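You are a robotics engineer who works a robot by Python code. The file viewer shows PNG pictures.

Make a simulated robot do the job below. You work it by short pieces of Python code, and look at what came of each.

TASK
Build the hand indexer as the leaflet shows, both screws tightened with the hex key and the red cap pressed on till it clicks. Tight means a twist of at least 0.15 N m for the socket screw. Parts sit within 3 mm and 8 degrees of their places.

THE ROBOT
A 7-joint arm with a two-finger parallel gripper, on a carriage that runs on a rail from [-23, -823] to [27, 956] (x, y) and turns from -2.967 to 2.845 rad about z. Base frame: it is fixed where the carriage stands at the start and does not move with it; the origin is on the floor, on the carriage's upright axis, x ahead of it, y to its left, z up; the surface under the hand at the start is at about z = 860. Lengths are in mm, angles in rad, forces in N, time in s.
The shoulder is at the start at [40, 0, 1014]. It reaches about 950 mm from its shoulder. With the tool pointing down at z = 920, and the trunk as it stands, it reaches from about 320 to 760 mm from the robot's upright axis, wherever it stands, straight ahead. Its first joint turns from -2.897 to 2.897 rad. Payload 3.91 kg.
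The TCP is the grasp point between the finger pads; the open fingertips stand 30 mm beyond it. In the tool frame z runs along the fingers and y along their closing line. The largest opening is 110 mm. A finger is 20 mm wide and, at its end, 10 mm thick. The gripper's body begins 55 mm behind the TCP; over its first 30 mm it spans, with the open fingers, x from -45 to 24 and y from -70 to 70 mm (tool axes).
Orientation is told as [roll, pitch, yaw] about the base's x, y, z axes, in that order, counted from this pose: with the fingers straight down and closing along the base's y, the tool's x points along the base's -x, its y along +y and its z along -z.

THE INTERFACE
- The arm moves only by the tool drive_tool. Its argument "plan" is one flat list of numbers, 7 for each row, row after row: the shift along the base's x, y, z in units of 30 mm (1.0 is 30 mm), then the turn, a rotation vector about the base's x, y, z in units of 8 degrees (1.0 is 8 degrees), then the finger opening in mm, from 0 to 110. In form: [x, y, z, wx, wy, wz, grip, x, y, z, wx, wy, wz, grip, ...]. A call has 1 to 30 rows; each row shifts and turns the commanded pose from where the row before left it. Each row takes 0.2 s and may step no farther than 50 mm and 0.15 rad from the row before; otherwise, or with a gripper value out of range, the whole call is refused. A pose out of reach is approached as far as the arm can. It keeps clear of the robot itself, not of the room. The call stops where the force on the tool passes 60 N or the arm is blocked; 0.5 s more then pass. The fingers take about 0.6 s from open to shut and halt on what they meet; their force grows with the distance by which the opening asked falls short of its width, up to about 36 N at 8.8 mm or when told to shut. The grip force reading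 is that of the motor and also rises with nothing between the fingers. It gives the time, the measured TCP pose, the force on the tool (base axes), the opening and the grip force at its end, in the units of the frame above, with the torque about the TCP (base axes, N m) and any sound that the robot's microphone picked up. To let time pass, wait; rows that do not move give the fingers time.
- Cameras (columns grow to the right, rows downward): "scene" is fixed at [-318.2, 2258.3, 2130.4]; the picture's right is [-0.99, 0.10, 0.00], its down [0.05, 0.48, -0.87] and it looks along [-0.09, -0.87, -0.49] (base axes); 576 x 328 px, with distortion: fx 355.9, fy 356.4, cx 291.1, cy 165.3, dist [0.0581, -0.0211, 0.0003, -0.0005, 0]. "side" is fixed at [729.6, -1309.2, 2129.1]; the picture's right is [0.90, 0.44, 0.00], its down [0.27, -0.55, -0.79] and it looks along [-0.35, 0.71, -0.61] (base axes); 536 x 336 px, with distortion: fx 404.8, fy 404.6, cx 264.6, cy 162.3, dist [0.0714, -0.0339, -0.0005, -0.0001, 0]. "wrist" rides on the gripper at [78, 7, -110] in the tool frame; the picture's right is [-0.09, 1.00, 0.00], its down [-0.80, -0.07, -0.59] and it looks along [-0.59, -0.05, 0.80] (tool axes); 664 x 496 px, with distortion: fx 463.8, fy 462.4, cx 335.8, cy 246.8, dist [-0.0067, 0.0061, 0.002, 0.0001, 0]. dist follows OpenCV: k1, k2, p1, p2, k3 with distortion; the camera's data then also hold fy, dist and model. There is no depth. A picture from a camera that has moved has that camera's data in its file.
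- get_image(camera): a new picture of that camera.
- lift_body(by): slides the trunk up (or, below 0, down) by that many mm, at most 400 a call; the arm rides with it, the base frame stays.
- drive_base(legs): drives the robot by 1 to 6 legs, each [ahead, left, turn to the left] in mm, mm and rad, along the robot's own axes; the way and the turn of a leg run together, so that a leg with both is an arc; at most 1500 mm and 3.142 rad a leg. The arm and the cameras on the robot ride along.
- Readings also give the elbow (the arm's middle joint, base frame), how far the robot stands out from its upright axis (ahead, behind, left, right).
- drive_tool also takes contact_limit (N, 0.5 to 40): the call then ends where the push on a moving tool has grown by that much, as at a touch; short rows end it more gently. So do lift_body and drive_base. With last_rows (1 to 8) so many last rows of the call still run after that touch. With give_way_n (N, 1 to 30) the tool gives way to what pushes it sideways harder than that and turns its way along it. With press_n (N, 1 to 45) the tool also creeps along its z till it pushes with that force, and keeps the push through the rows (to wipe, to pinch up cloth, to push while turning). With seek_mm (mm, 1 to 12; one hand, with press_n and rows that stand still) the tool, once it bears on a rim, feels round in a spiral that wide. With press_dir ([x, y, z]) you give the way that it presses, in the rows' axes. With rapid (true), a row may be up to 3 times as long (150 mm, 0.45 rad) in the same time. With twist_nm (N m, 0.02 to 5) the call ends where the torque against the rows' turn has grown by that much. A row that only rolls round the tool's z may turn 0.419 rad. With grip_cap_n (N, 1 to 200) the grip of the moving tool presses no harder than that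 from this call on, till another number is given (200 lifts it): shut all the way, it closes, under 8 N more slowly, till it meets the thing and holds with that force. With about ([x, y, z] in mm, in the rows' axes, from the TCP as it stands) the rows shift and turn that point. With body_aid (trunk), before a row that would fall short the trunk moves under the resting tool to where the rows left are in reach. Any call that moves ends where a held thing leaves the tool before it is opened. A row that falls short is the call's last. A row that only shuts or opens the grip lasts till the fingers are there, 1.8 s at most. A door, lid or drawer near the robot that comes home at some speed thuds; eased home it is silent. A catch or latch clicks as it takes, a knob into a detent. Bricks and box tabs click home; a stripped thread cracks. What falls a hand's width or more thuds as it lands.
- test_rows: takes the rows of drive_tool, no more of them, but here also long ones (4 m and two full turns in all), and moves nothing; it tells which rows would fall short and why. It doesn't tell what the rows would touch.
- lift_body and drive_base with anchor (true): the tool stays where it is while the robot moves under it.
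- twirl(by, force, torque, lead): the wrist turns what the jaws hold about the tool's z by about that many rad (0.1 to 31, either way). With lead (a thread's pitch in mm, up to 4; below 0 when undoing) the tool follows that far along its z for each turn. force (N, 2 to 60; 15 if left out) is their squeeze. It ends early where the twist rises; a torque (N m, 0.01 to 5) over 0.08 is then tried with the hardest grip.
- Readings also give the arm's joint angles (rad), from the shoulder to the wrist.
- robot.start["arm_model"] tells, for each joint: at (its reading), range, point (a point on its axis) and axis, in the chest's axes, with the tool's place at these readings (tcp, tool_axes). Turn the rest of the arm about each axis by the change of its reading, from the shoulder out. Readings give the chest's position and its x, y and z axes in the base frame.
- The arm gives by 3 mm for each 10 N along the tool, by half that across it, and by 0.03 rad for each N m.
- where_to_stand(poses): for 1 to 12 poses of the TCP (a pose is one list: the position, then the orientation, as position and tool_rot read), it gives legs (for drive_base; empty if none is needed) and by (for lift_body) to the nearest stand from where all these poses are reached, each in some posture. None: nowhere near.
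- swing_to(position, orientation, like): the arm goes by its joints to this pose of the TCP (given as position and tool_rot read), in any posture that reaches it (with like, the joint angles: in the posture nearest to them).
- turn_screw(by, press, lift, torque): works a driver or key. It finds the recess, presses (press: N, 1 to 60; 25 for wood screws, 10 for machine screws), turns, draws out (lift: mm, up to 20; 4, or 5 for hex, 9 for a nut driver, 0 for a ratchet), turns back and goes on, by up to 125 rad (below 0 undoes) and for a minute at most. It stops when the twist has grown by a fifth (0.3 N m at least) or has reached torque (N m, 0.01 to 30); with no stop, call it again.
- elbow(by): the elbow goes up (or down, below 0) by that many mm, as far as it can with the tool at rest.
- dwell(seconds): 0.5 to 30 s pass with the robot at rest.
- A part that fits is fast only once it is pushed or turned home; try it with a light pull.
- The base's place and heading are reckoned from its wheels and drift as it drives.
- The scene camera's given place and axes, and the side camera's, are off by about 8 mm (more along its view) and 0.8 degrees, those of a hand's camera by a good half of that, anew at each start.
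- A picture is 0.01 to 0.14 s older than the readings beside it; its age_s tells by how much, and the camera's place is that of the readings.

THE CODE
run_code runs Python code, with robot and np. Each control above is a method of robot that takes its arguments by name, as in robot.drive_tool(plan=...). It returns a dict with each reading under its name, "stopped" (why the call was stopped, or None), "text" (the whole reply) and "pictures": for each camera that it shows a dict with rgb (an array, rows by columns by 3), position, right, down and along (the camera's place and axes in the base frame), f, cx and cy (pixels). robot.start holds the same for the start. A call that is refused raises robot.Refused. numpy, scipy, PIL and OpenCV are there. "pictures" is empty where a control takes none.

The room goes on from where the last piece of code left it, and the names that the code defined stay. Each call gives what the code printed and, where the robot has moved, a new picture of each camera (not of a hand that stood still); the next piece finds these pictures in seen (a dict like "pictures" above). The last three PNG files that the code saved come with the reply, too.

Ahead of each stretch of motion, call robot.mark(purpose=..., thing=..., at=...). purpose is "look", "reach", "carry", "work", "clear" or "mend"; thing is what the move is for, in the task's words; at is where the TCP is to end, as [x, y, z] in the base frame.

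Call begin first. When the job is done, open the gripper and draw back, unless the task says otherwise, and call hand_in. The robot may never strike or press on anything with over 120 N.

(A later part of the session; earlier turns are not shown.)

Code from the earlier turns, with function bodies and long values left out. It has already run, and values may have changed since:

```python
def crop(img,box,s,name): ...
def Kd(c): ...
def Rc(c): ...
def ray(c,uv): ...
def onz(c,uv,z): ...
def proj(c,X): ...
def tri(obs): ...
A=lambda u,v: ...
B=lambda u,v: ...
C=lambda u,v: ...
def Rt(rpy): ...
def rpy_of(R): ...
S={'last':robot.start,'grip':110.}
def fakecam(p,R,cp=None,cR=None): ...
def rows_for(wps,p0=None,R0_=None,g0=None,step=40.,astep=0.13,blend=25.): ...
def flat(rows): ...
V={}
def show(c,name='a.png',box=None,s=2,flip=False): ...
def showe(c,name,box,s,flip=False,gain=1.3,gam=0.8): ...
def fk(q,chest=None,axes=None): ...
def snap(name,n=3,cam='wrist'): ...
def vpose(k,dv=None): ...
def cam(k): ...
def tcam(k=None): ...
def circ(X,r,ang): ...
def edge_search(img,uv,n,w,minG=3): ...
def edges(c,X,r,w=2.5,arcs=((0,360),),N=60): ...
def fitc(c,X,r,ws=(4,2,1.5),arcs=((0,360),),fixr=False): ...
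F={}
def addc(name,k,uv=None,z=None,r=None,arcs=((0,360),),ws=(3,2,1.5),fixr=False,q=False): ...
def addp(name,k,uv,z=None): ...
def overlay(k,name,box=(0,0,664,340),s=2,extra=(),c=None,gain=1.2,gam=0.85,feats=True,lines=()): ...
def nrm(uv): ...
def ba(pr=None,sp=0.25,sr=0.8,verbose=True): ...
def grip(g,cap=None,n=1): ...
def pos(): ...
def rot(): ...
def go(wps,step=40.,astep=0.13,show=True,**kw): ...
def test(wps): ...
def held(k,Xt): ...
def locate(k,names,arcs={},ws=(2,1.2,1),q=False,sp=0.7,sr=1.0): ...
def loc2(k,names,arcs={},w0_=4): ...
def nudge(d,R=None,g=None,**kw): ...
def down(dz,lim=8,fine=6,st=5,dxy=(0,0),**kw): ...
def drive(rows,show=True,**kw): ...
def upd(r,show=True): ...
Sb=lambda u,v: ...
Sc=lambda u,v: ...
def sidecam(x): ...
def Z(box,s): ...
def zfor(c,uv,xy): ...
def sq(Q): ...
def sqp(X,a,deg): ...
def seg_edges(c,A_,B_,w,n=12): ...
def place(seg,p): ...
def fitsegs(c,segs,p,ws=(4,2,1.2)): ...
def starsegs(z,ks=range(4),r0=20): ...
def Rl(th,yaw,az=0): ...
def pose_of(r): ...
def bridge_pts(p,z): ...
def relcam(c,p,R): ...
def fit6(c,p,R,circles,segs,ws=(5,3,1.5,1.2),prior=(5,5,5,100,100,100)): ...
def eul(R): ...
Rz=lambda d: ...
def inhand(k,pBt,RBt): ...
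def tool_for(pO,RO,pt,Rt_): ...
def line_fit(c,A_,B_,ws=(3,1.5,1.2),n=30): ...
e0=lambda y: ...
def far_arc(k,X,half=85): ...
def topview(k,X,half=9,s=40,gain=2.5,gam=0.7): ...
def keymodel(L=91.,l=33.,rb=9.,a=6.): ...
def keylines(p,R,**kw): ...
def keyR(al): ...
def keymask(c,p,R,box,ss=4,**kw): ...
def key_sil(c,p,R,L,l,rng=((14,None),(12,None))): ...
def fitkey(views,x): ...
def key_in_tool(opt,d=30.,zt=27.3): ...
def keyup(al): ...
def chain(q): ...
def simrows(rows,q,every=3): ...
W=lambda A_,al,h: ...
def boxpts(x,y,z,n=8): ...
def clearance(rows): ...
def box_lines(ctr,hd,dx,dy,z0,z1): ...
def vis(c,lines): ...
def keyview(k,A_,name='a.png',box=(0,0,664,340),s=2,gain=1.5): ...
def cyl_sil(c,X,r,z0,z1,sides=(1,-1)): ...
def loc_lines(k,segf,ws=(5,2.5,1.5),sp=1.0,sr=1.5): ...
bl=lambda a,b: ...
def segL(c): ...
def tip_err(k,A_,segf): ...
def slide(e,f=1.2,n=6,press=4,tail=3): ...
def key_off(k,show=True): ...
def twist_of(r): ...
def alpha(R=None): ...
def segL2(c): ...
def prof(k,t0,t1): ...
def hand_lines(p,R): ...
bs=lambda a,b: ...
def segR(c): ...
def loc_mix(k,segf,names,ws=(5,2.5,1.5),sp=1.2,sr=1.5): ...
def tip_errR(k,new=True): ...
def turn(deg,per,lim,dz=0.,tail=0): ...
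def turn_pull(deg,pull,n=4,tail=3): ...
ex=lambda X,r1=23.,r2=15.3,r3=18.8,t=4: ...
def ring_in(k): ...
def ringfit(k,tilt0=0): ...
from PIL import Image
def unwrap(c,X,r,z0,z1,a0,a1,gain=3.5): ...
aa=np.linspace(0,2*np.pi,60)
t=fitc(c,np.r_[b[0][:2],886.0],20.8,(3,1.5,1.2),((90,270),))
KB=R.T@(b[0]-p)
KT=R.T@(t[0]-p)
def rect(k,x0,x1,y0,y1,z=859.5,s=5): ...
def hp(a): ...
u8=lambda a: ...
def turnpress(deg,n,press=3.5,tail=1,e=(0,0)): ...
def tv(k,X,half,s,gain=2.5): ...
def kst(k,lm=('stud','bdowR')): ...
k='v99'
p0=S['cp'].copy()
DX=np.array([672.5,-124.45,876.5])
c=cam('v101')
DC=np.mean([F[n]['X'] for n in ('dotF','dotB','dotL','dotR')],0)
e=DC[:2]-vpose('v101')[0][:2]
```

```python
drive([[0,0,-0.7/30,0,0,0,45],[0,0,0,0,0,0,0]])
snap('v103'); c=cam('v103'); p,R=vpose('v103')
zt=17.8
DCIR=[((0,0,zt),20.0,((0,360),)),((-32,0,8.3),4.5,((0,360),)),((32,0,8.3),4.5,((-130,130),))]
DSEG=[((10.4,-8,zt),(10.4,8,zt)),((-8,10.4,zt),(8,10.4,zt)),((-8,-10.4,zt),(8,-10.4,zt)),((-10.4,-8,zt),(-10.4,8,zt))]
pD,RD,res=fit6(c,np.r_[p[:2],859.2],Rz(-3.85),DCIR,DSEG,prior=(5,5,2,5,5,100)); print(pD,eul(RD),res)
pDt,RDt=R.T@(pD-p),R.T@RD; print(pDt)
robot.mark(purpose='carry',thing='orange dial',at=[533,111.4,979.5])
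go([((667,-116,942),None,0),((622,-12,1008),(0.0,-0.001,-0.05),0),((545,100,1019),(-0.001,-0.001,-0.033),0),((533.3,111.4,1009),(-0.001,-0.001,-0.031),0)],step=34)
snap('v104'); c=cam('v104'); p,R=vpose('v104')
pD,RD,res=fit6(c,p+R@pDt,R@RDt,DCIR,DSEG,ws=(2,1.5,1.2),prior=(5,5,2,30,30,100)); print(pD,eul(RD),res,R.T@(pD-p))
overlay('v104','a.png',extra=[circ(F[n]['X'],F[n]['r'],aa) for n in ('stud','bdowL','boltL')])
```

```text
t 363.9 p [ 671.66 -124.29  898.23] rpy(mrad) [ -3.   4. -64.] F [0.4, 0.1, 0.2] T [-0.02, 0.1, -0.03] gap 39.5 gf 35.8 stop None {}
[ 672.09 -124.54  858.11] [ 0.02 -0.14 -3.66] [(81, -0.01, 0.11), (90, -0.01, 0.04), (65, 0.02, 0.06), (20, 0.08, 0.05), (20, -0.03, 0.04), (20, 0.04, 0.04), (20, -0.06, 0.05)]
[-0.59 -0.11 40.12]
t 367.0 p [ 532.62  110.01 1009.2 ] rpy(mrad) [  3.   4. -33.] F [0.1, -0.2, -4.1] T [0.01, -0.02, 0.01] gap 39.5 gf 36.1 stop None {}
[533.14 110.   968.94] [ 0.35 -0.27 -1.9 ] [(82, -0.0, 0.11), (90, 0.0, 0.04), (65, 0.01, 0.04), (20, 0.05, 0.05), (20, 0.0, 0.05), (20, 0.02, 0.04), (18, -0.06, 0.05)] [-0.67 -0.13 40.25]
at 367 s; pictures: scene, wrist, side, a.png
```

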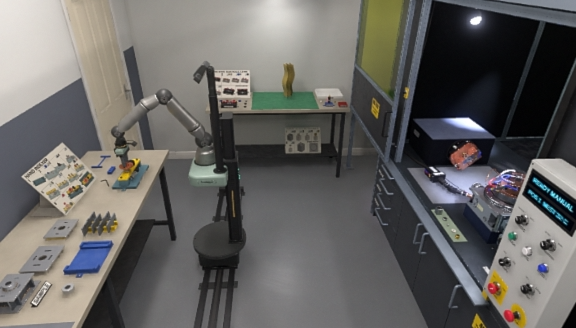

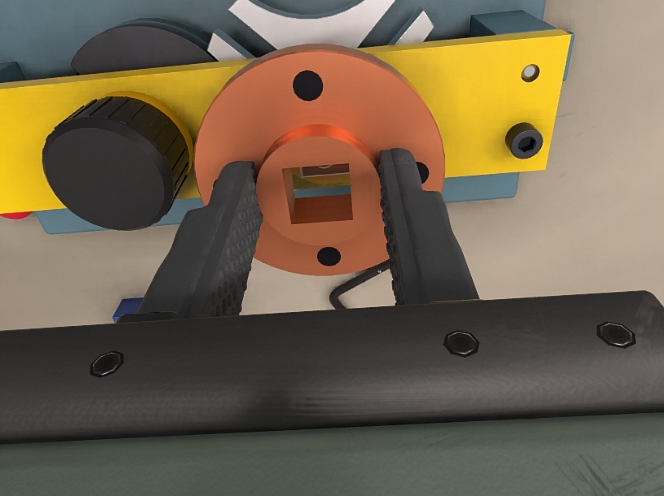

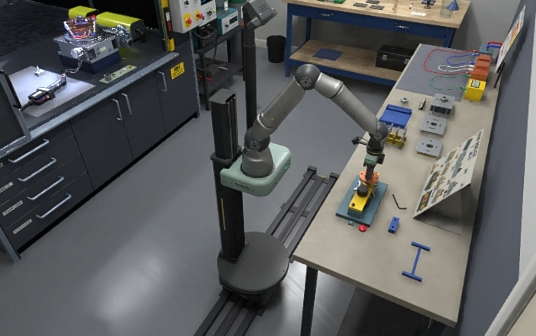

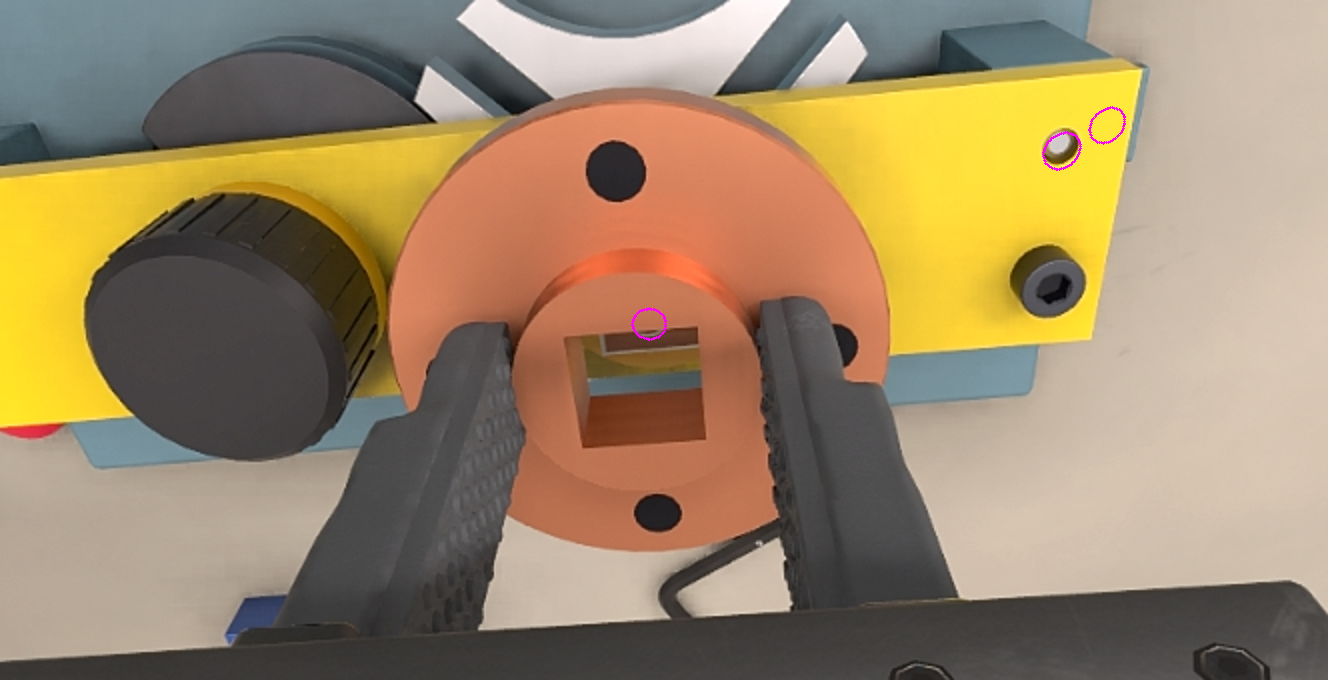

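```python
TL=np.array([533.0,111.47])
z=956.4; segs=[((10,-7,z),(10,7,z)),((-7,10,z),(8,10,z)),((-7,-10,z),(8,-10,z)),((-10,-7,z),(-10,7,z))]
for k in ('v85','v93','v96'): print(fitsegs(cam(k),[(np.array(a,float),np.array(b_,float)) for a,b_ in segs],[533,111.45,-1.5],ws=(1.5,1.2,1)))
def dst(k,lm=('bdowL','stud'),new=True):
    global pDt,RDt
    if new: snap(k)
    locate(k,['bdowL'],{},ws=(4,2.5,1.5),q=True); locate(k,list(lm),{},ws=(1.5,1.2,1),sr=2.5 if len(lm)>1 else 1)
    c=cam(k); p,R=vpose(k)
    pD,RD,res=fit6(c,p+R@pDt,R@RDt,DCIR,DSEG,ws=(2,1.5,1.2),prior=(5,5,2,30,30,100)); print('  dial',pD,eul(RD),R.T@(pD-p))
    overlay(k,'a.png',box=(180,30,600,290),s=3.2,extra=[circ(F[n]['X'],F[n]['r'],aa) for n in ('stud','bdowL')],lines=[sqp(np.r_[TL,957.4],18,-1.5)])
    return pD,RD
pD,RD=dst('v104',('bdowL',),False)
e=TL-pD[:2]
nudge([e[0]*0.8-0.3,e[1]*0.6,-(pD[2]-959.6)],R=Rz(0.3)@S['cR'])
pD,RD=dst('v105')
```

```text
(array([532.88, 111.29,  -1.9 ]), array([-0.01, -0.  ,  0.02,  0.  ]))
(array([532.77, 111.28,  -1.76]), array([ 0.32, -0.04,  0.04, -0.08]))
(array([532.84, 111.27,  -2.01]), array([ 0.04, -0.03,  0.04, -0.06]))
v104 dv [ 0.95  0.38  0.16  0.14 -0.14 -0.17] cost 2.9
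  dial [534.09 110.39 969.1 ] [ 0.36 -0.28 -1.91] [-0.67 -0.13 40.25]
t 367.6 p [ 531.83  110.36 1000.44] rpy(mrad) [  2.   4. -22.] F [-0.1, 0.6, -4.3] T [0.0, -0.03, -0.01] gap 39.5 gf 35.7 stop None {}
v105 dv [ 0.23 -0.1  -0.27  0.63 -1.15 -3.25] cost 8.9
  dial [532.63 110.23 959.93] [ 0.33 -0.34 -1.47] [-0.67 -0.13 40.24]
at 368 s; pictures: scene, wrist, side, a.png
```

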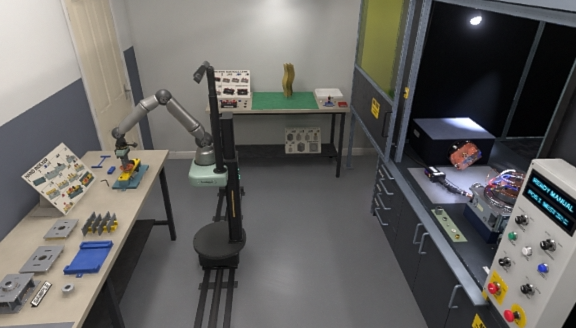

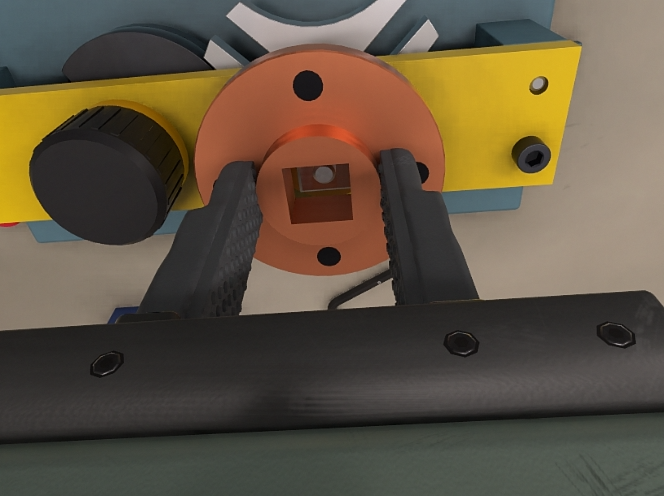

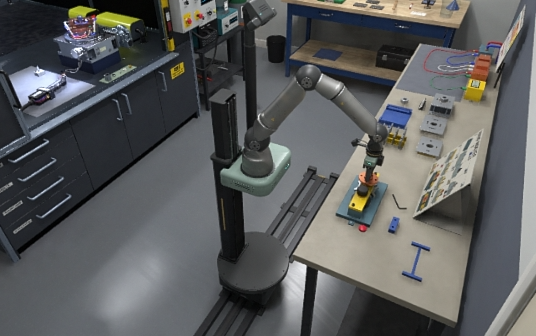

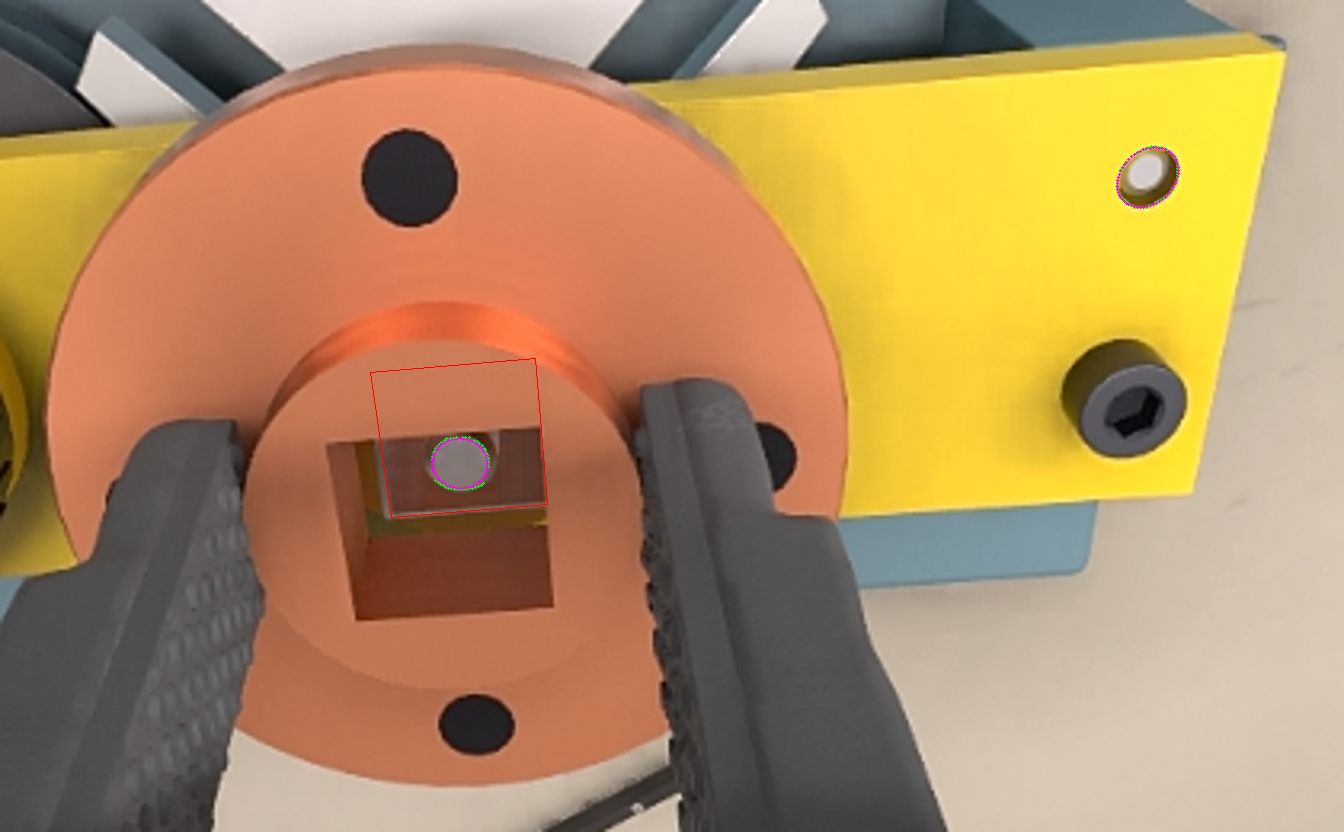

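```python
TL=np.array([532.9,111.35])
e=TL-pD[:2]
nudge([e[0]*0.7,e[1]*1.0,-0.9],R=Rz(-0.3)@S['cR'])
pD,RD=dst('v106'); e=TL-pD[:2]; print(e)
if np.abs(e).max()<0.6:
    g=0; rows=[[e[0]*0.6/30,e[1]*0.6/30,-1.2/30,0,0,0,0]]+[[0,0,-1.5/30,0,0,0,0]]*2+[[0,0,-4/30,0,0,0,0]]*3+[[0,0,-1.5/30,0,0,0,0]]*4
    drive(rows,contact_limit=5)
    pD,RD=dst('v107',('bdowL',))
```

```text
t 368.3 p [531.22 111.12 998.9 ] rpy(mrad) [  2.   5. -25.] F [0.8, -0.2, -4.1] T [-0.02, 0.01, 0.0] gap 39.5 gf 36.2 stop None {}
v106 dv [ 0.66  0.37  0.54  1.87 -0.02  0.18] cost 4.7
  dial [532.37 111.5  959.17] [ 0.36 -0.22 -1.39] [-0.68 -0.13 40.27]
[ 0.53 -0.15]
t 371.1 p [531.97 111.86 979.21] rpy(mrad) [ -0.  -0. -24.] F [0.3, -0.6, -3.0] T [-0.03, 0.01, 0.01] gap 39.5 gf 36.0 stop stopped in row 10: the force on the tool changed by as much as was asked; the commanded pose now lies on the row's line, as far along as the tool got {}
v107 dv [-0.08  0.07 -0.    0.01  0.01  0.01] cost 0.5
  dial [532.6  111.77 938.92] [ 0.12 -0.57 -1.38] [-0.7  -0.13 40.28]
at 371 s; pictures: scene, wrist, side, a.png
```

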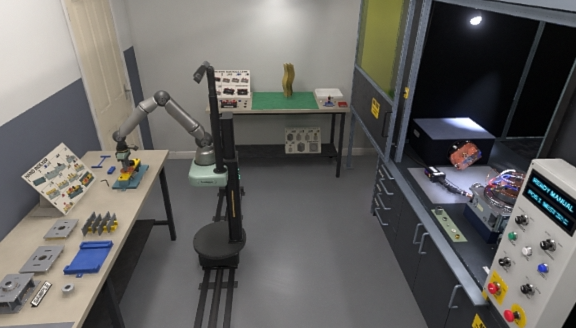

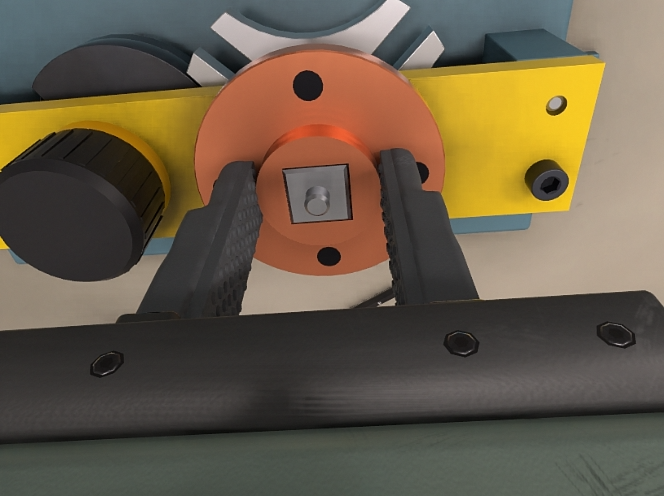

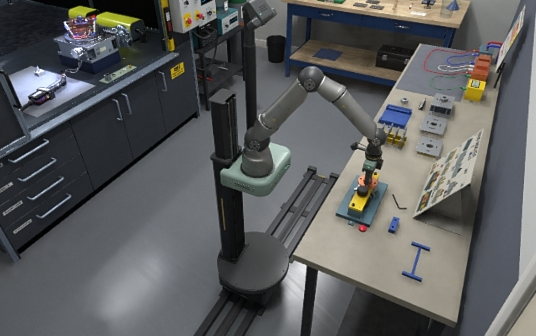

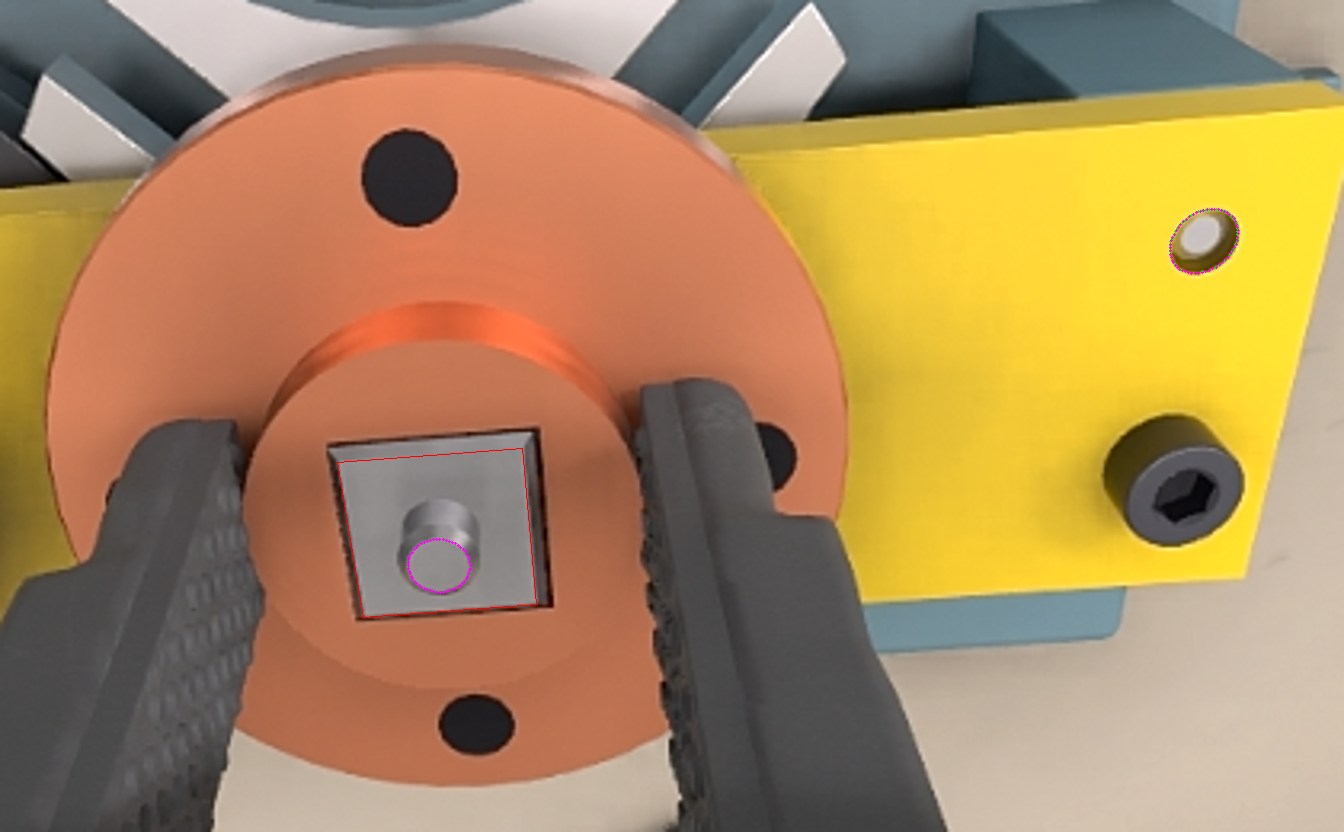

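```python
def redmask(k):
    a=V[k]['rgb'].astype(float); return (a[...,0]>2.2*a[...,1])&(a[...,0]>45)&(a[...,2]>0.85*a[...,1])
CX=np.array([579.5,-97,865.])
tiles=[];ks=[]
for k in V:
    if not k.startswith('v'): continue
    c=cam(k)
    if (CX-c['position'])@c['along']<20: continue
    uv=proj(c,CX)
    n=redmask(k).sum()
    if 20<uv[0]<644 and 15<uv[1]<320 and n>500:
        s=463/((CX-c['position'])@c['along']); print(k,np.round(uv),n,round(n/s/s),np.round(c['position']))
        if n/s/s>550:
            h=int(26*s); im=Image.fromarray(np.clip(V[k]['rgb']*1.5,0,255).astype(np.uint8)).crop((int(uv[0])-h,int(uv[1])-h,int(uv[0])+h,int(uv[1])+h)).resize((400,400),Image.BICUBIC); tiles.append(np.array(im)); ks.append(k)
print(ks)
while len(tiles)%4: tiles.append(0*tiles[0])
Image.fromarray(np.vstack([np.hstack(tiles[i:i+4]) for i in range(0,min(len(tiles),16),4)])).save('a.png')
```

```text
v0 [380. 139.] 873 784 [ 400. -123. 1280.]
v1 [148. 105.] 931 830 [ 447.   94. 1297.]
v10 [ 90. 225.] 540 149 [ 456.   45. 1067.]
v14 [130. 184.] 1338 509 [ 458.   45. 1119.]
v20 [ 37. 167.] 767 369 [ 460.  126. 1157.]
v31 [260. 194.] 669 248 [ 445.  -37. 1112.]
v35 [501.  55.] 4450 797 [ 579.  -13. 1072.]
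v36 [475.  50.] 3232 811 [ 576.   -7. 1111.]
v59 [542. 136.] 2515 630 [345. -59. 970.]
v60 [534. 142.] 2465 620 [345. -62. 966.]
v61 [534. 139.] 2521 625 [346. -60. 966.]
v62 [526. 139.] 2451 609 [346. -60. 960.]
v63 [526. 172.] 2057 543 [350. -23. 962.]
v64 [524. 181.] 1756 472 [352. -15. 963.]
v65 [526. 187.] 1538 414 [353. -10. 962.]
v66 [526. 187.] 1535 413 [353. -10. 962.]
v67 [525. 188.] 1382 374 [354.  -6. 962.]
v68 [542. 179.] 1618 440 [352. -10. 974.]
v94 [ 94. 173.] 529 166 [ 456.   34. 1099.]
v95 [ 92. 170.] 535 166 [ 458.   34. 1099.]
v96 [ 76. 144.] 913 264 [ 457.   26. 1099.]
['v0', 'v1', 'v35', 'v36', 'v59', 'v60', 'v61', 'v62']
at 371 s; pictures: a.png
```

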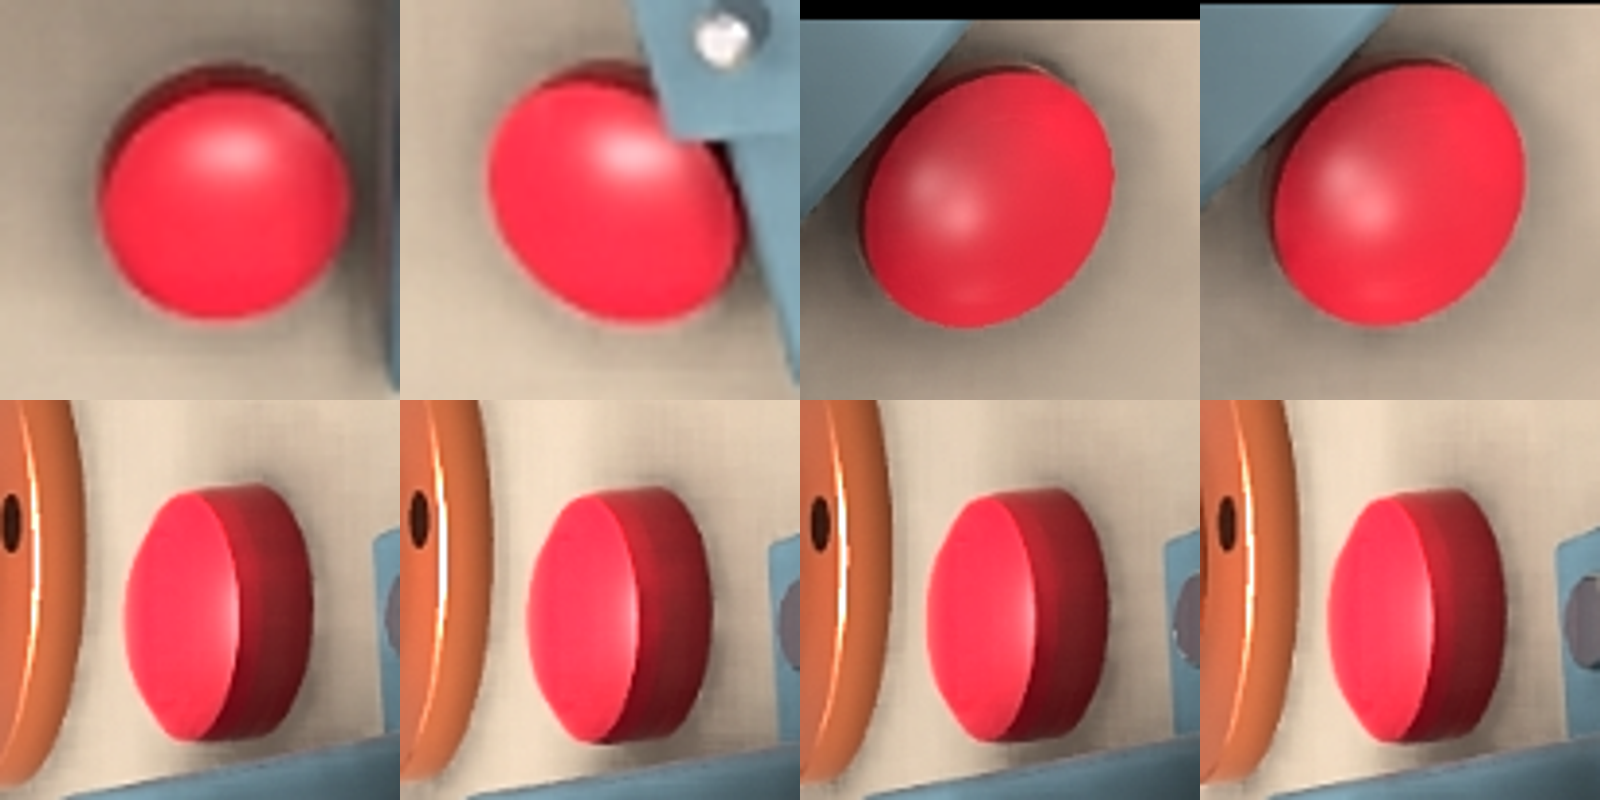

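```python
for z in (868.5,869.5,870.5):
    print(z)
    for k in ('v0','v35','v36'):
        m=redmask(k); c=cam(k); yy,xx=np.nonzero(m); Q=onz(c,np.c_[xx,yy].astype(float),z); Q=Q[np.linalg.norm(Q[:,:2]-CX[:2],axis=1)<30]; X0=(Q.min(0)+Q.max(0))/2
        X,r_,e_,sd_=fitc(c,X0,15,(2,1.5,1),far_arc(k,X0,100)); print('  ',k,X,round(r_,2),round(sd_,2))
CP=fitc(cam('v35'),np.r_[X[:2],869.5],15,(2,1.5,1),far_arc('v35',X,100))[0]
uv=proj(cam('v59'),CP).astype(int)
overlay('v59','a.png',box=(uv[0]-50,uv[1]-50,uv[0]+50,uv[1]+50),s=9,extra=[circ(CP,15,aa),circ(CP-[0,0,10],15,aa),CP+[0,0,4],CP+[0,0,3]],feats=False)
Image.fromarray(np.hstack([tv('v0',[575,-85,z],60,5,1.5) for z in (869.5,879.5)]+[tv('v96',[575,-85,931.4],60,5,1.2)])).save('b.png')
print(S['last']['joint angles'], [v for k_,v in S['last'].items() if 'joints allow' in k_])
```

```text
868.5
   v0 [578.34 -95.07 868.5 ] 15.67 0.1
   v35 [578.04 -94.34 868.5 ] 15.46 0.15
   v36 [579.22 -95.   868.5 ] 15.57 0.1
869.5
   v0 [577.91 -95.14 869.5 ] 15.63 0.1
   v35 [578.05 -93.94 869.5 ] 15.39 0.15
   v36 [579.21 -94.64 869.5 ] 15.5 0.1
870.5
   v0 [577.47 -95.21 870.5 ] 15.6 0.1
   v35 [578.05 -93.53 870.5 ] 15.31 0.15
   v36 [579.19 -94.27 870.5 ] 15.44 0.1
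[-0.26, 0.513, -0.047, 1.826, 0.033, 0.803, 0.22] [[3.665, -4.014]]
at 371 s; pictures: a.png, b.png
```

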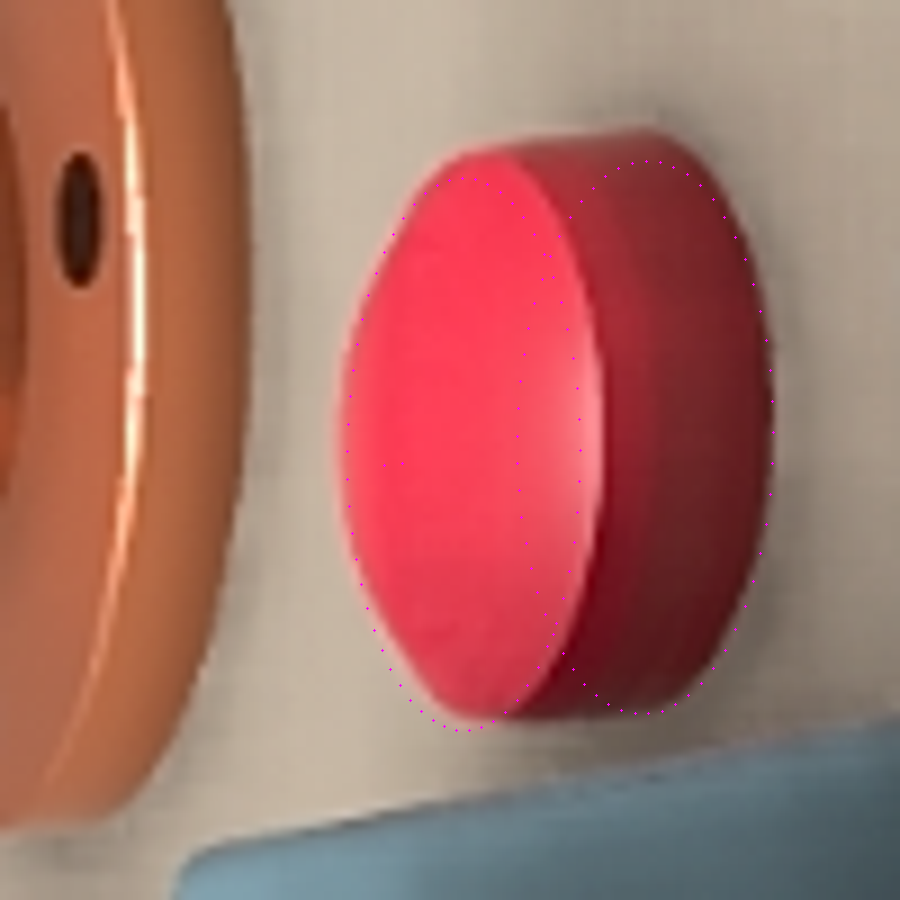

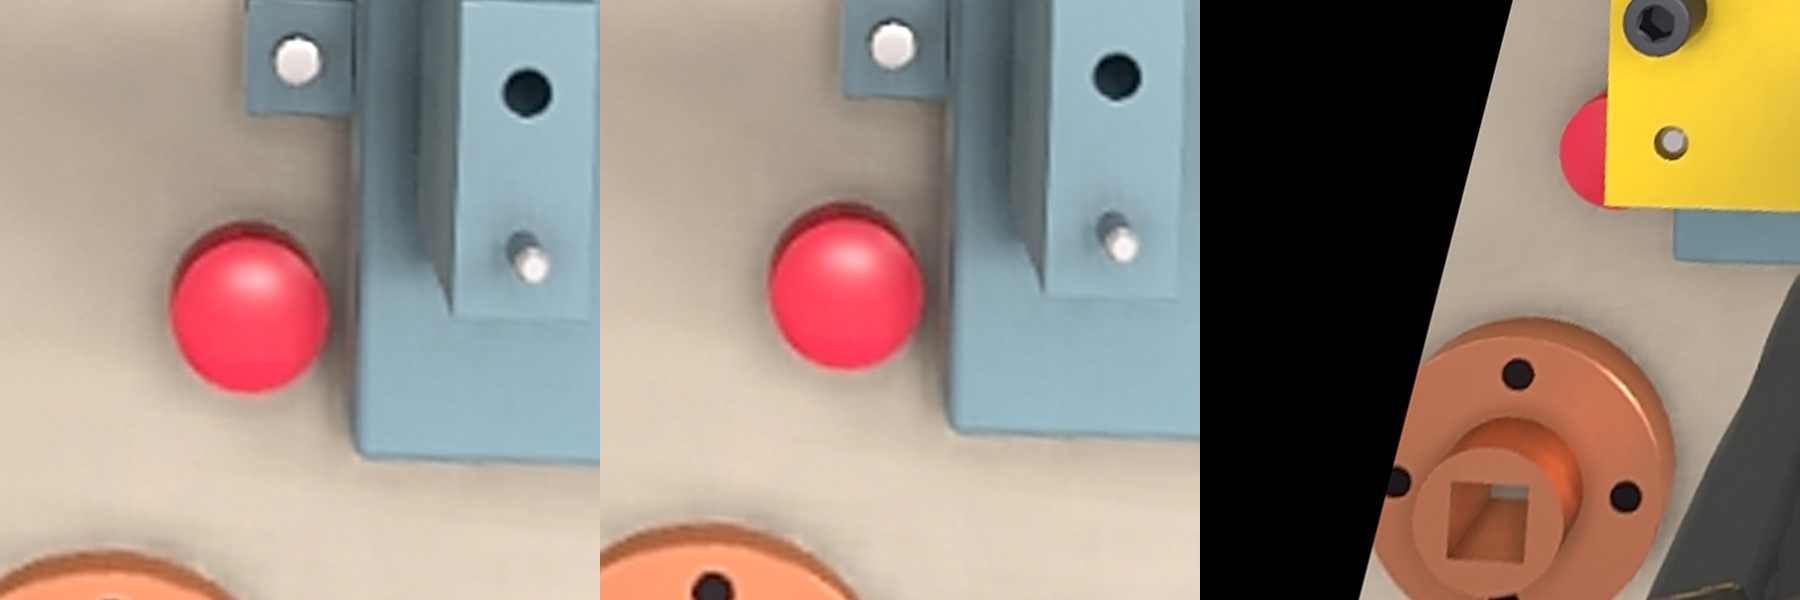

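```python
robot.mark(purpose='clear',thing='orange dial',at=[532.5,111.5,1004])
grip(50)
snap('v108')
p0=S['cp'].copy()
W=[(p0+[0,0,25],None,50),((575,45,1010),(0,-0.001,0.6),48),((590,-70,985),(0,-0.001,1.32),46),((579.5,-95.5,950),(0,-0.001,1.545),45),((578.4,-95.2,922),(0,-0.001,1.56),45)]
test(W)
robot.mark(purpose='reach',thing='red cap',at=[578.4,-95,892])
go(W,step=34)
snap('v109'); c=cam('v109'); p,R=vpose('v109')
CP,rC,_,sd_=fitc(c,[578.4,-95,868.5],15.6,(5,2,1.2),far_arc('v109',CP,100)); print(CP,rC,sd_)
CBt=fitc(c,np.r_[CP[:2],859.5],rC,(3,2,1.2),((220,320),),fixr=True)[0]; print(CBt)
overlay('v109','a.png',extra=[circ(CP,rC,aa),circ(CBt,rC,aa)])
```

```text
t 371.6 p [531.24 112.5  979.22] rpy(mrad) [  0.  -1. -24.] F [0.0, -0.5, 0.8] T [0.0, -0.02, -0.01] gap 50.5 gf 0.0 stop None {'mean force': [-0.06, -0.46, -0.63]}
every row is in reach
t 375.3 p [577.03 -96.22 921.56] rpy(mrad) [  -4.    2. 1561.] F [-0.2, 0.3, 0.2] T [0.01, 0.0, 0.01] gap 44.4 gf 0.1 stop None {}
[578.95 -95.15 868.5 ] 15.356610391981713 0.1664557291438159
[578.95 -95.73 859.5 ]
at 375 s; pictures: scene, wrist, side, a.png
```

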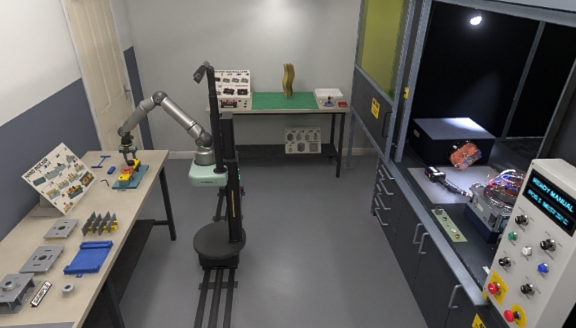

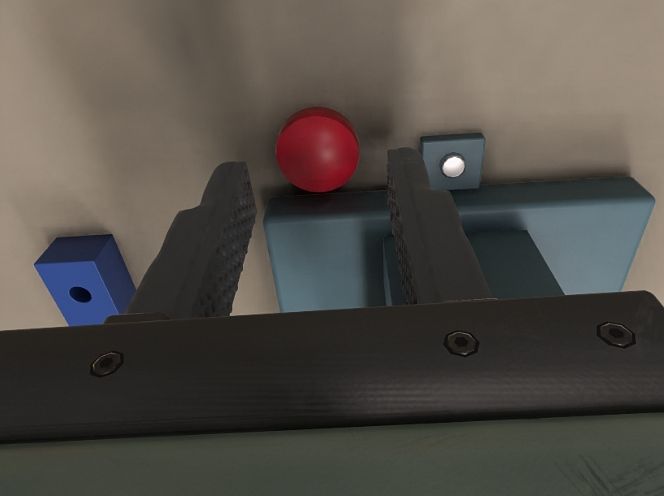

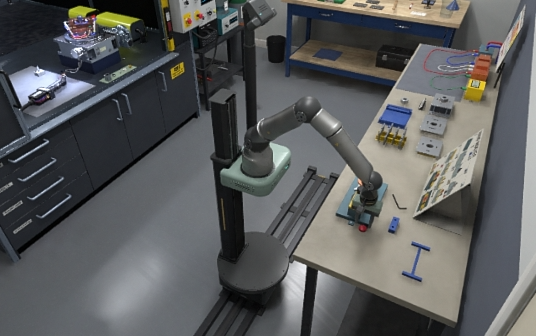

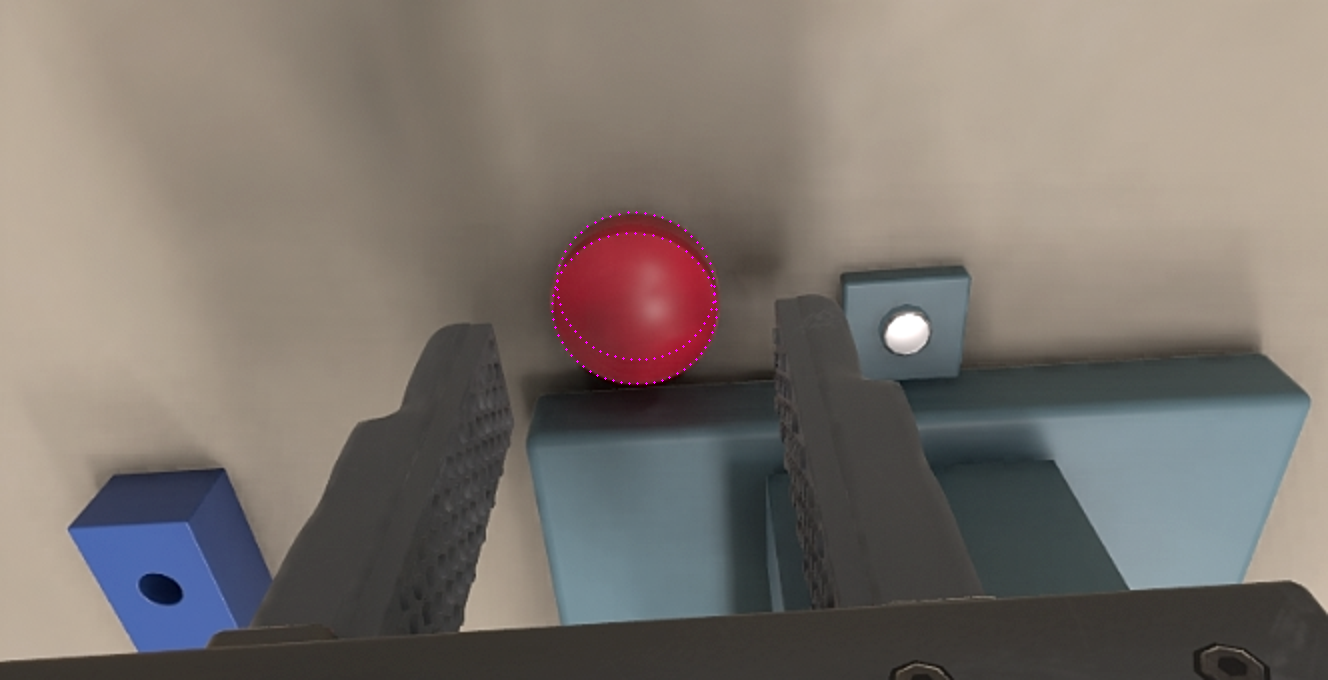

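```python
e=np.array([578.95,-95.5])-p[:2]
go([((S['cp'][0]+0.55*e[0],S['cp'][1]+0.55*e[1],891.9),(0.002,-0.002,1.56),40)],step=8,contact_limit=6)
snap('v110'); c=cam('v110'); p,R=vpose('v110')
def capfit(c,X,zr=869.5,zb=859.5,a=270):
    T,rC,_,sd_=fitc(c,np.r_[X[:2],zr],15.4,(5,2,1.2),((a+75,a+285),)); print('  far rim',T,rC,sd_)
    T,rC,_,sd_=fitc(c,T,rC,(1.5,1.2)); print('  rim',T,rC,sd_)
    B=fitc(c,np.r_[T[:2],zb],rC,(2.5,2,1.2),((a-50,a+50),),fixr=True)[0]; print('  bottom',B)
    return T,rC,B
CP,rC,CBt=capfit(c,CP)
overlay('v110','a.png',box=(200,90,520,320),s=4,gain=1.6,extra=[circ(CP,rC,aa),circ(CBt,rC,aa)])
```

```text
t 377.1 p [578.53 -95.67 890.85] rpy(mrad) [   2.    0. 1566.] F [-0.3, -0.1, -0.3] T [0.03, 0.0, 0.02] gap 41.3 gf 0.1 stop None {}
  far rim [578.84 -95.93 869.5 ] 15.26475402100742 0.16971848084921806
  rim [578.83 -95.96 869.5 ] 15.282107114205486 0.17590788848009442
  bottom [578.93 -95.83 859.5 ]
at 377 s; pictures: scene, wrist, side, a.png
```

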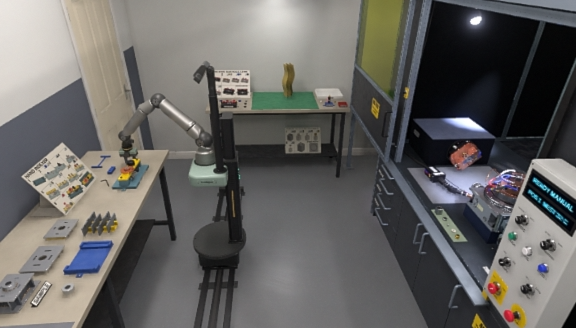

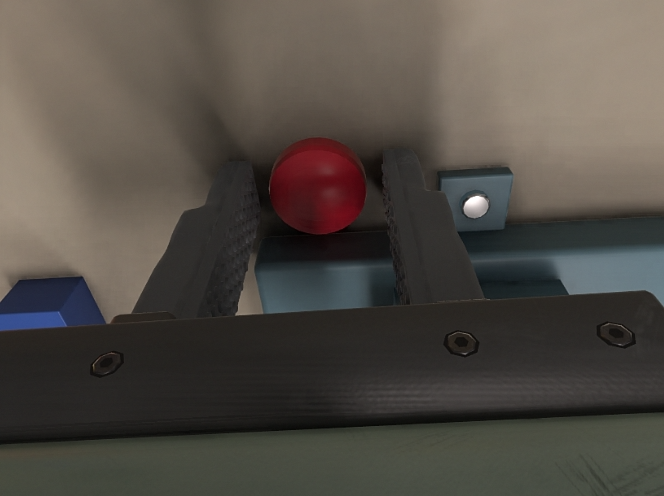

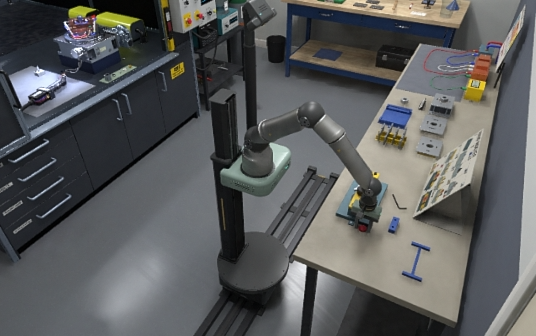

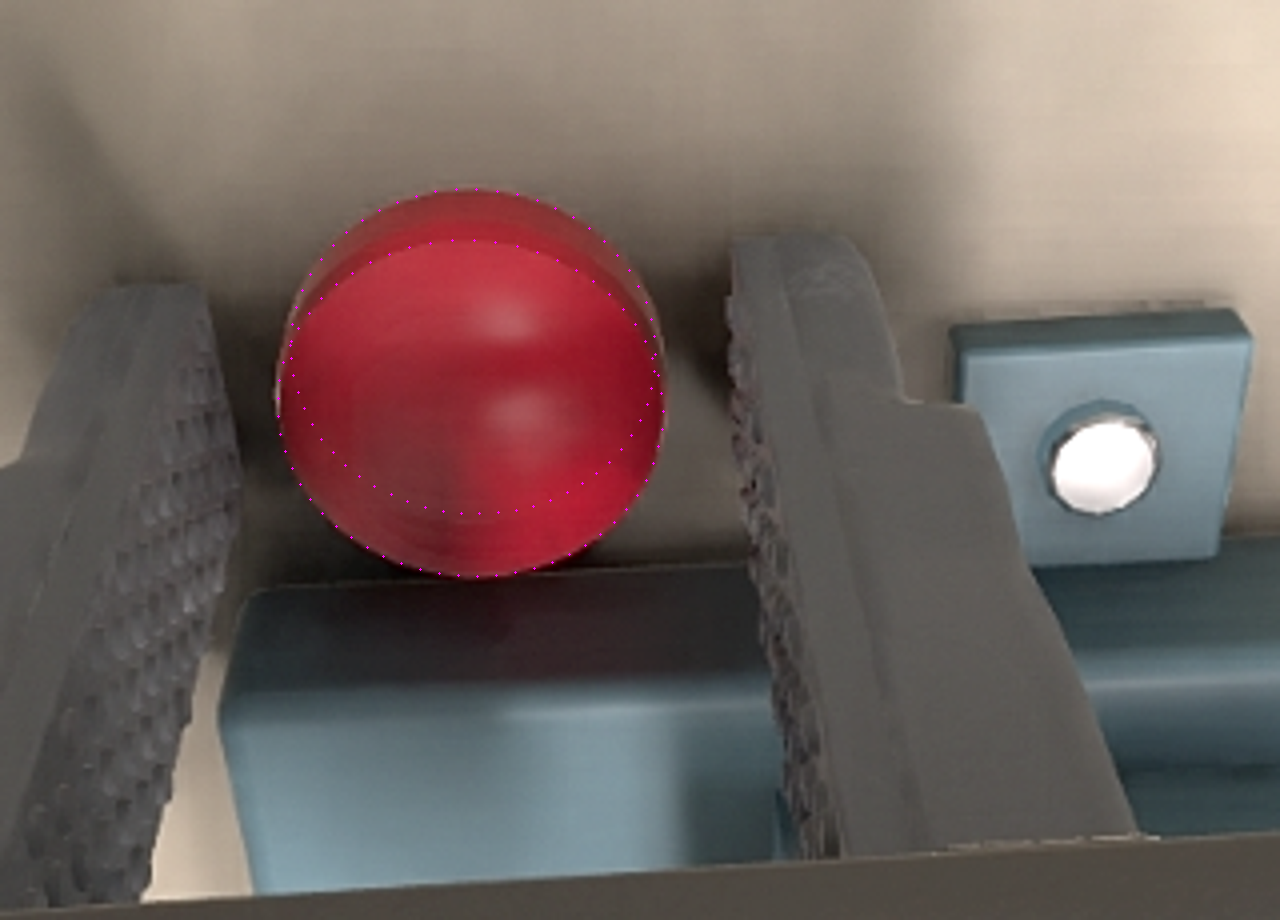

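```python
pD,RD=dst('v108',('bdowL','stud'),False)
print('stud in v108',fitc(cam('v108'),F['stud']['X'],3.0,(1.5,1))[:2])
for n,v in (('dR',(0,-32,8.3)),('dL',(0,32,8.3)),('dF',(-32,0,8.3)),('dB',(32,0,8.3))): F[n]={'X':pD+RD@np.array(v),'r':4.5,'obs':{}}; print(n,F[n]['X'])
grip(0)
snap('v111'); c=cam('v111'); p,R=vpose('v111')
CP,rC,CBt=capfit(c,CP)
CT_,CB_=R.T@(CP-p),R.T@(CBt-p); print(CT_,CB_)
robot.mark(purpose='carry',thing='red cap',at=[533,111.4,994])
go([((579.5,-97,940),None,0),((578,-80,988),None,0),((558,5,1009),(0,-0.001,1.56),0),((535,102,1007),None,0),((533.2,111.5,999),(0,-0.001,1.56),0)],step=34)
snap('v112'); print(held('v112',CB_))
overlay('v112','a.png',extra=[circ(F[n]['X'],F[n]['r'],aa) for n in ('dR','dL','dF','dB','bdowL')]+[circ(held('v112',CT_),rC,aa),circ(held('v112',CB_),rC,aa)])
```

```text
v108 dv [-0.28 -0.42 -0.02 -0.02  0.08  0.04] cost 1.6
  dial [532.67 111.86 938.88] [-0.11 -0.38 -1.37] [-1.67 -0.19 40.32]
stud in v108 (array([532.99, 111.48, 963.11]), np.float64(3.0250950434781503))
dR [531.85  79.89 947.24]
dL [533.38 143.87 947.12]
dF [500.62 112.65 946.97]
dB [564.6  111.11 947.4 ]
t 377.7 p [578.5  -95.67 890.82] rpy(mrad) [   2.    0. 1566.] F [1.2, 0.3, -0.1] T [-0.01, -0.01, -0.01] gap 30.7 gf 35.7 stop None {'mean force': [-0.14, 0.05, -0.13]}
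  far rim [578.55 -95.02 869.5 ] 15.328220855473765 0.2524574648823232
  rim [578.52 -95.09 869.5 ] 15.370153189526423 0.17307195932419386
  bottom [578.6  -95.02 859.5 ]
[-0.59 -0.05 21.32] [-0.66 -0.14 31.32]
t 380.6 p [533.02 109.11 997.46] rpy(mrad) [   2.    2. 1566.] F [0.0, 0.6, 0.5] T [0.01, 0.0, -0.02] gap 30.7 gf 35.8 stop None {}
[533.1  109.71 966.13]
at 381 s; pictures: scene, wrist, side, a.png
```

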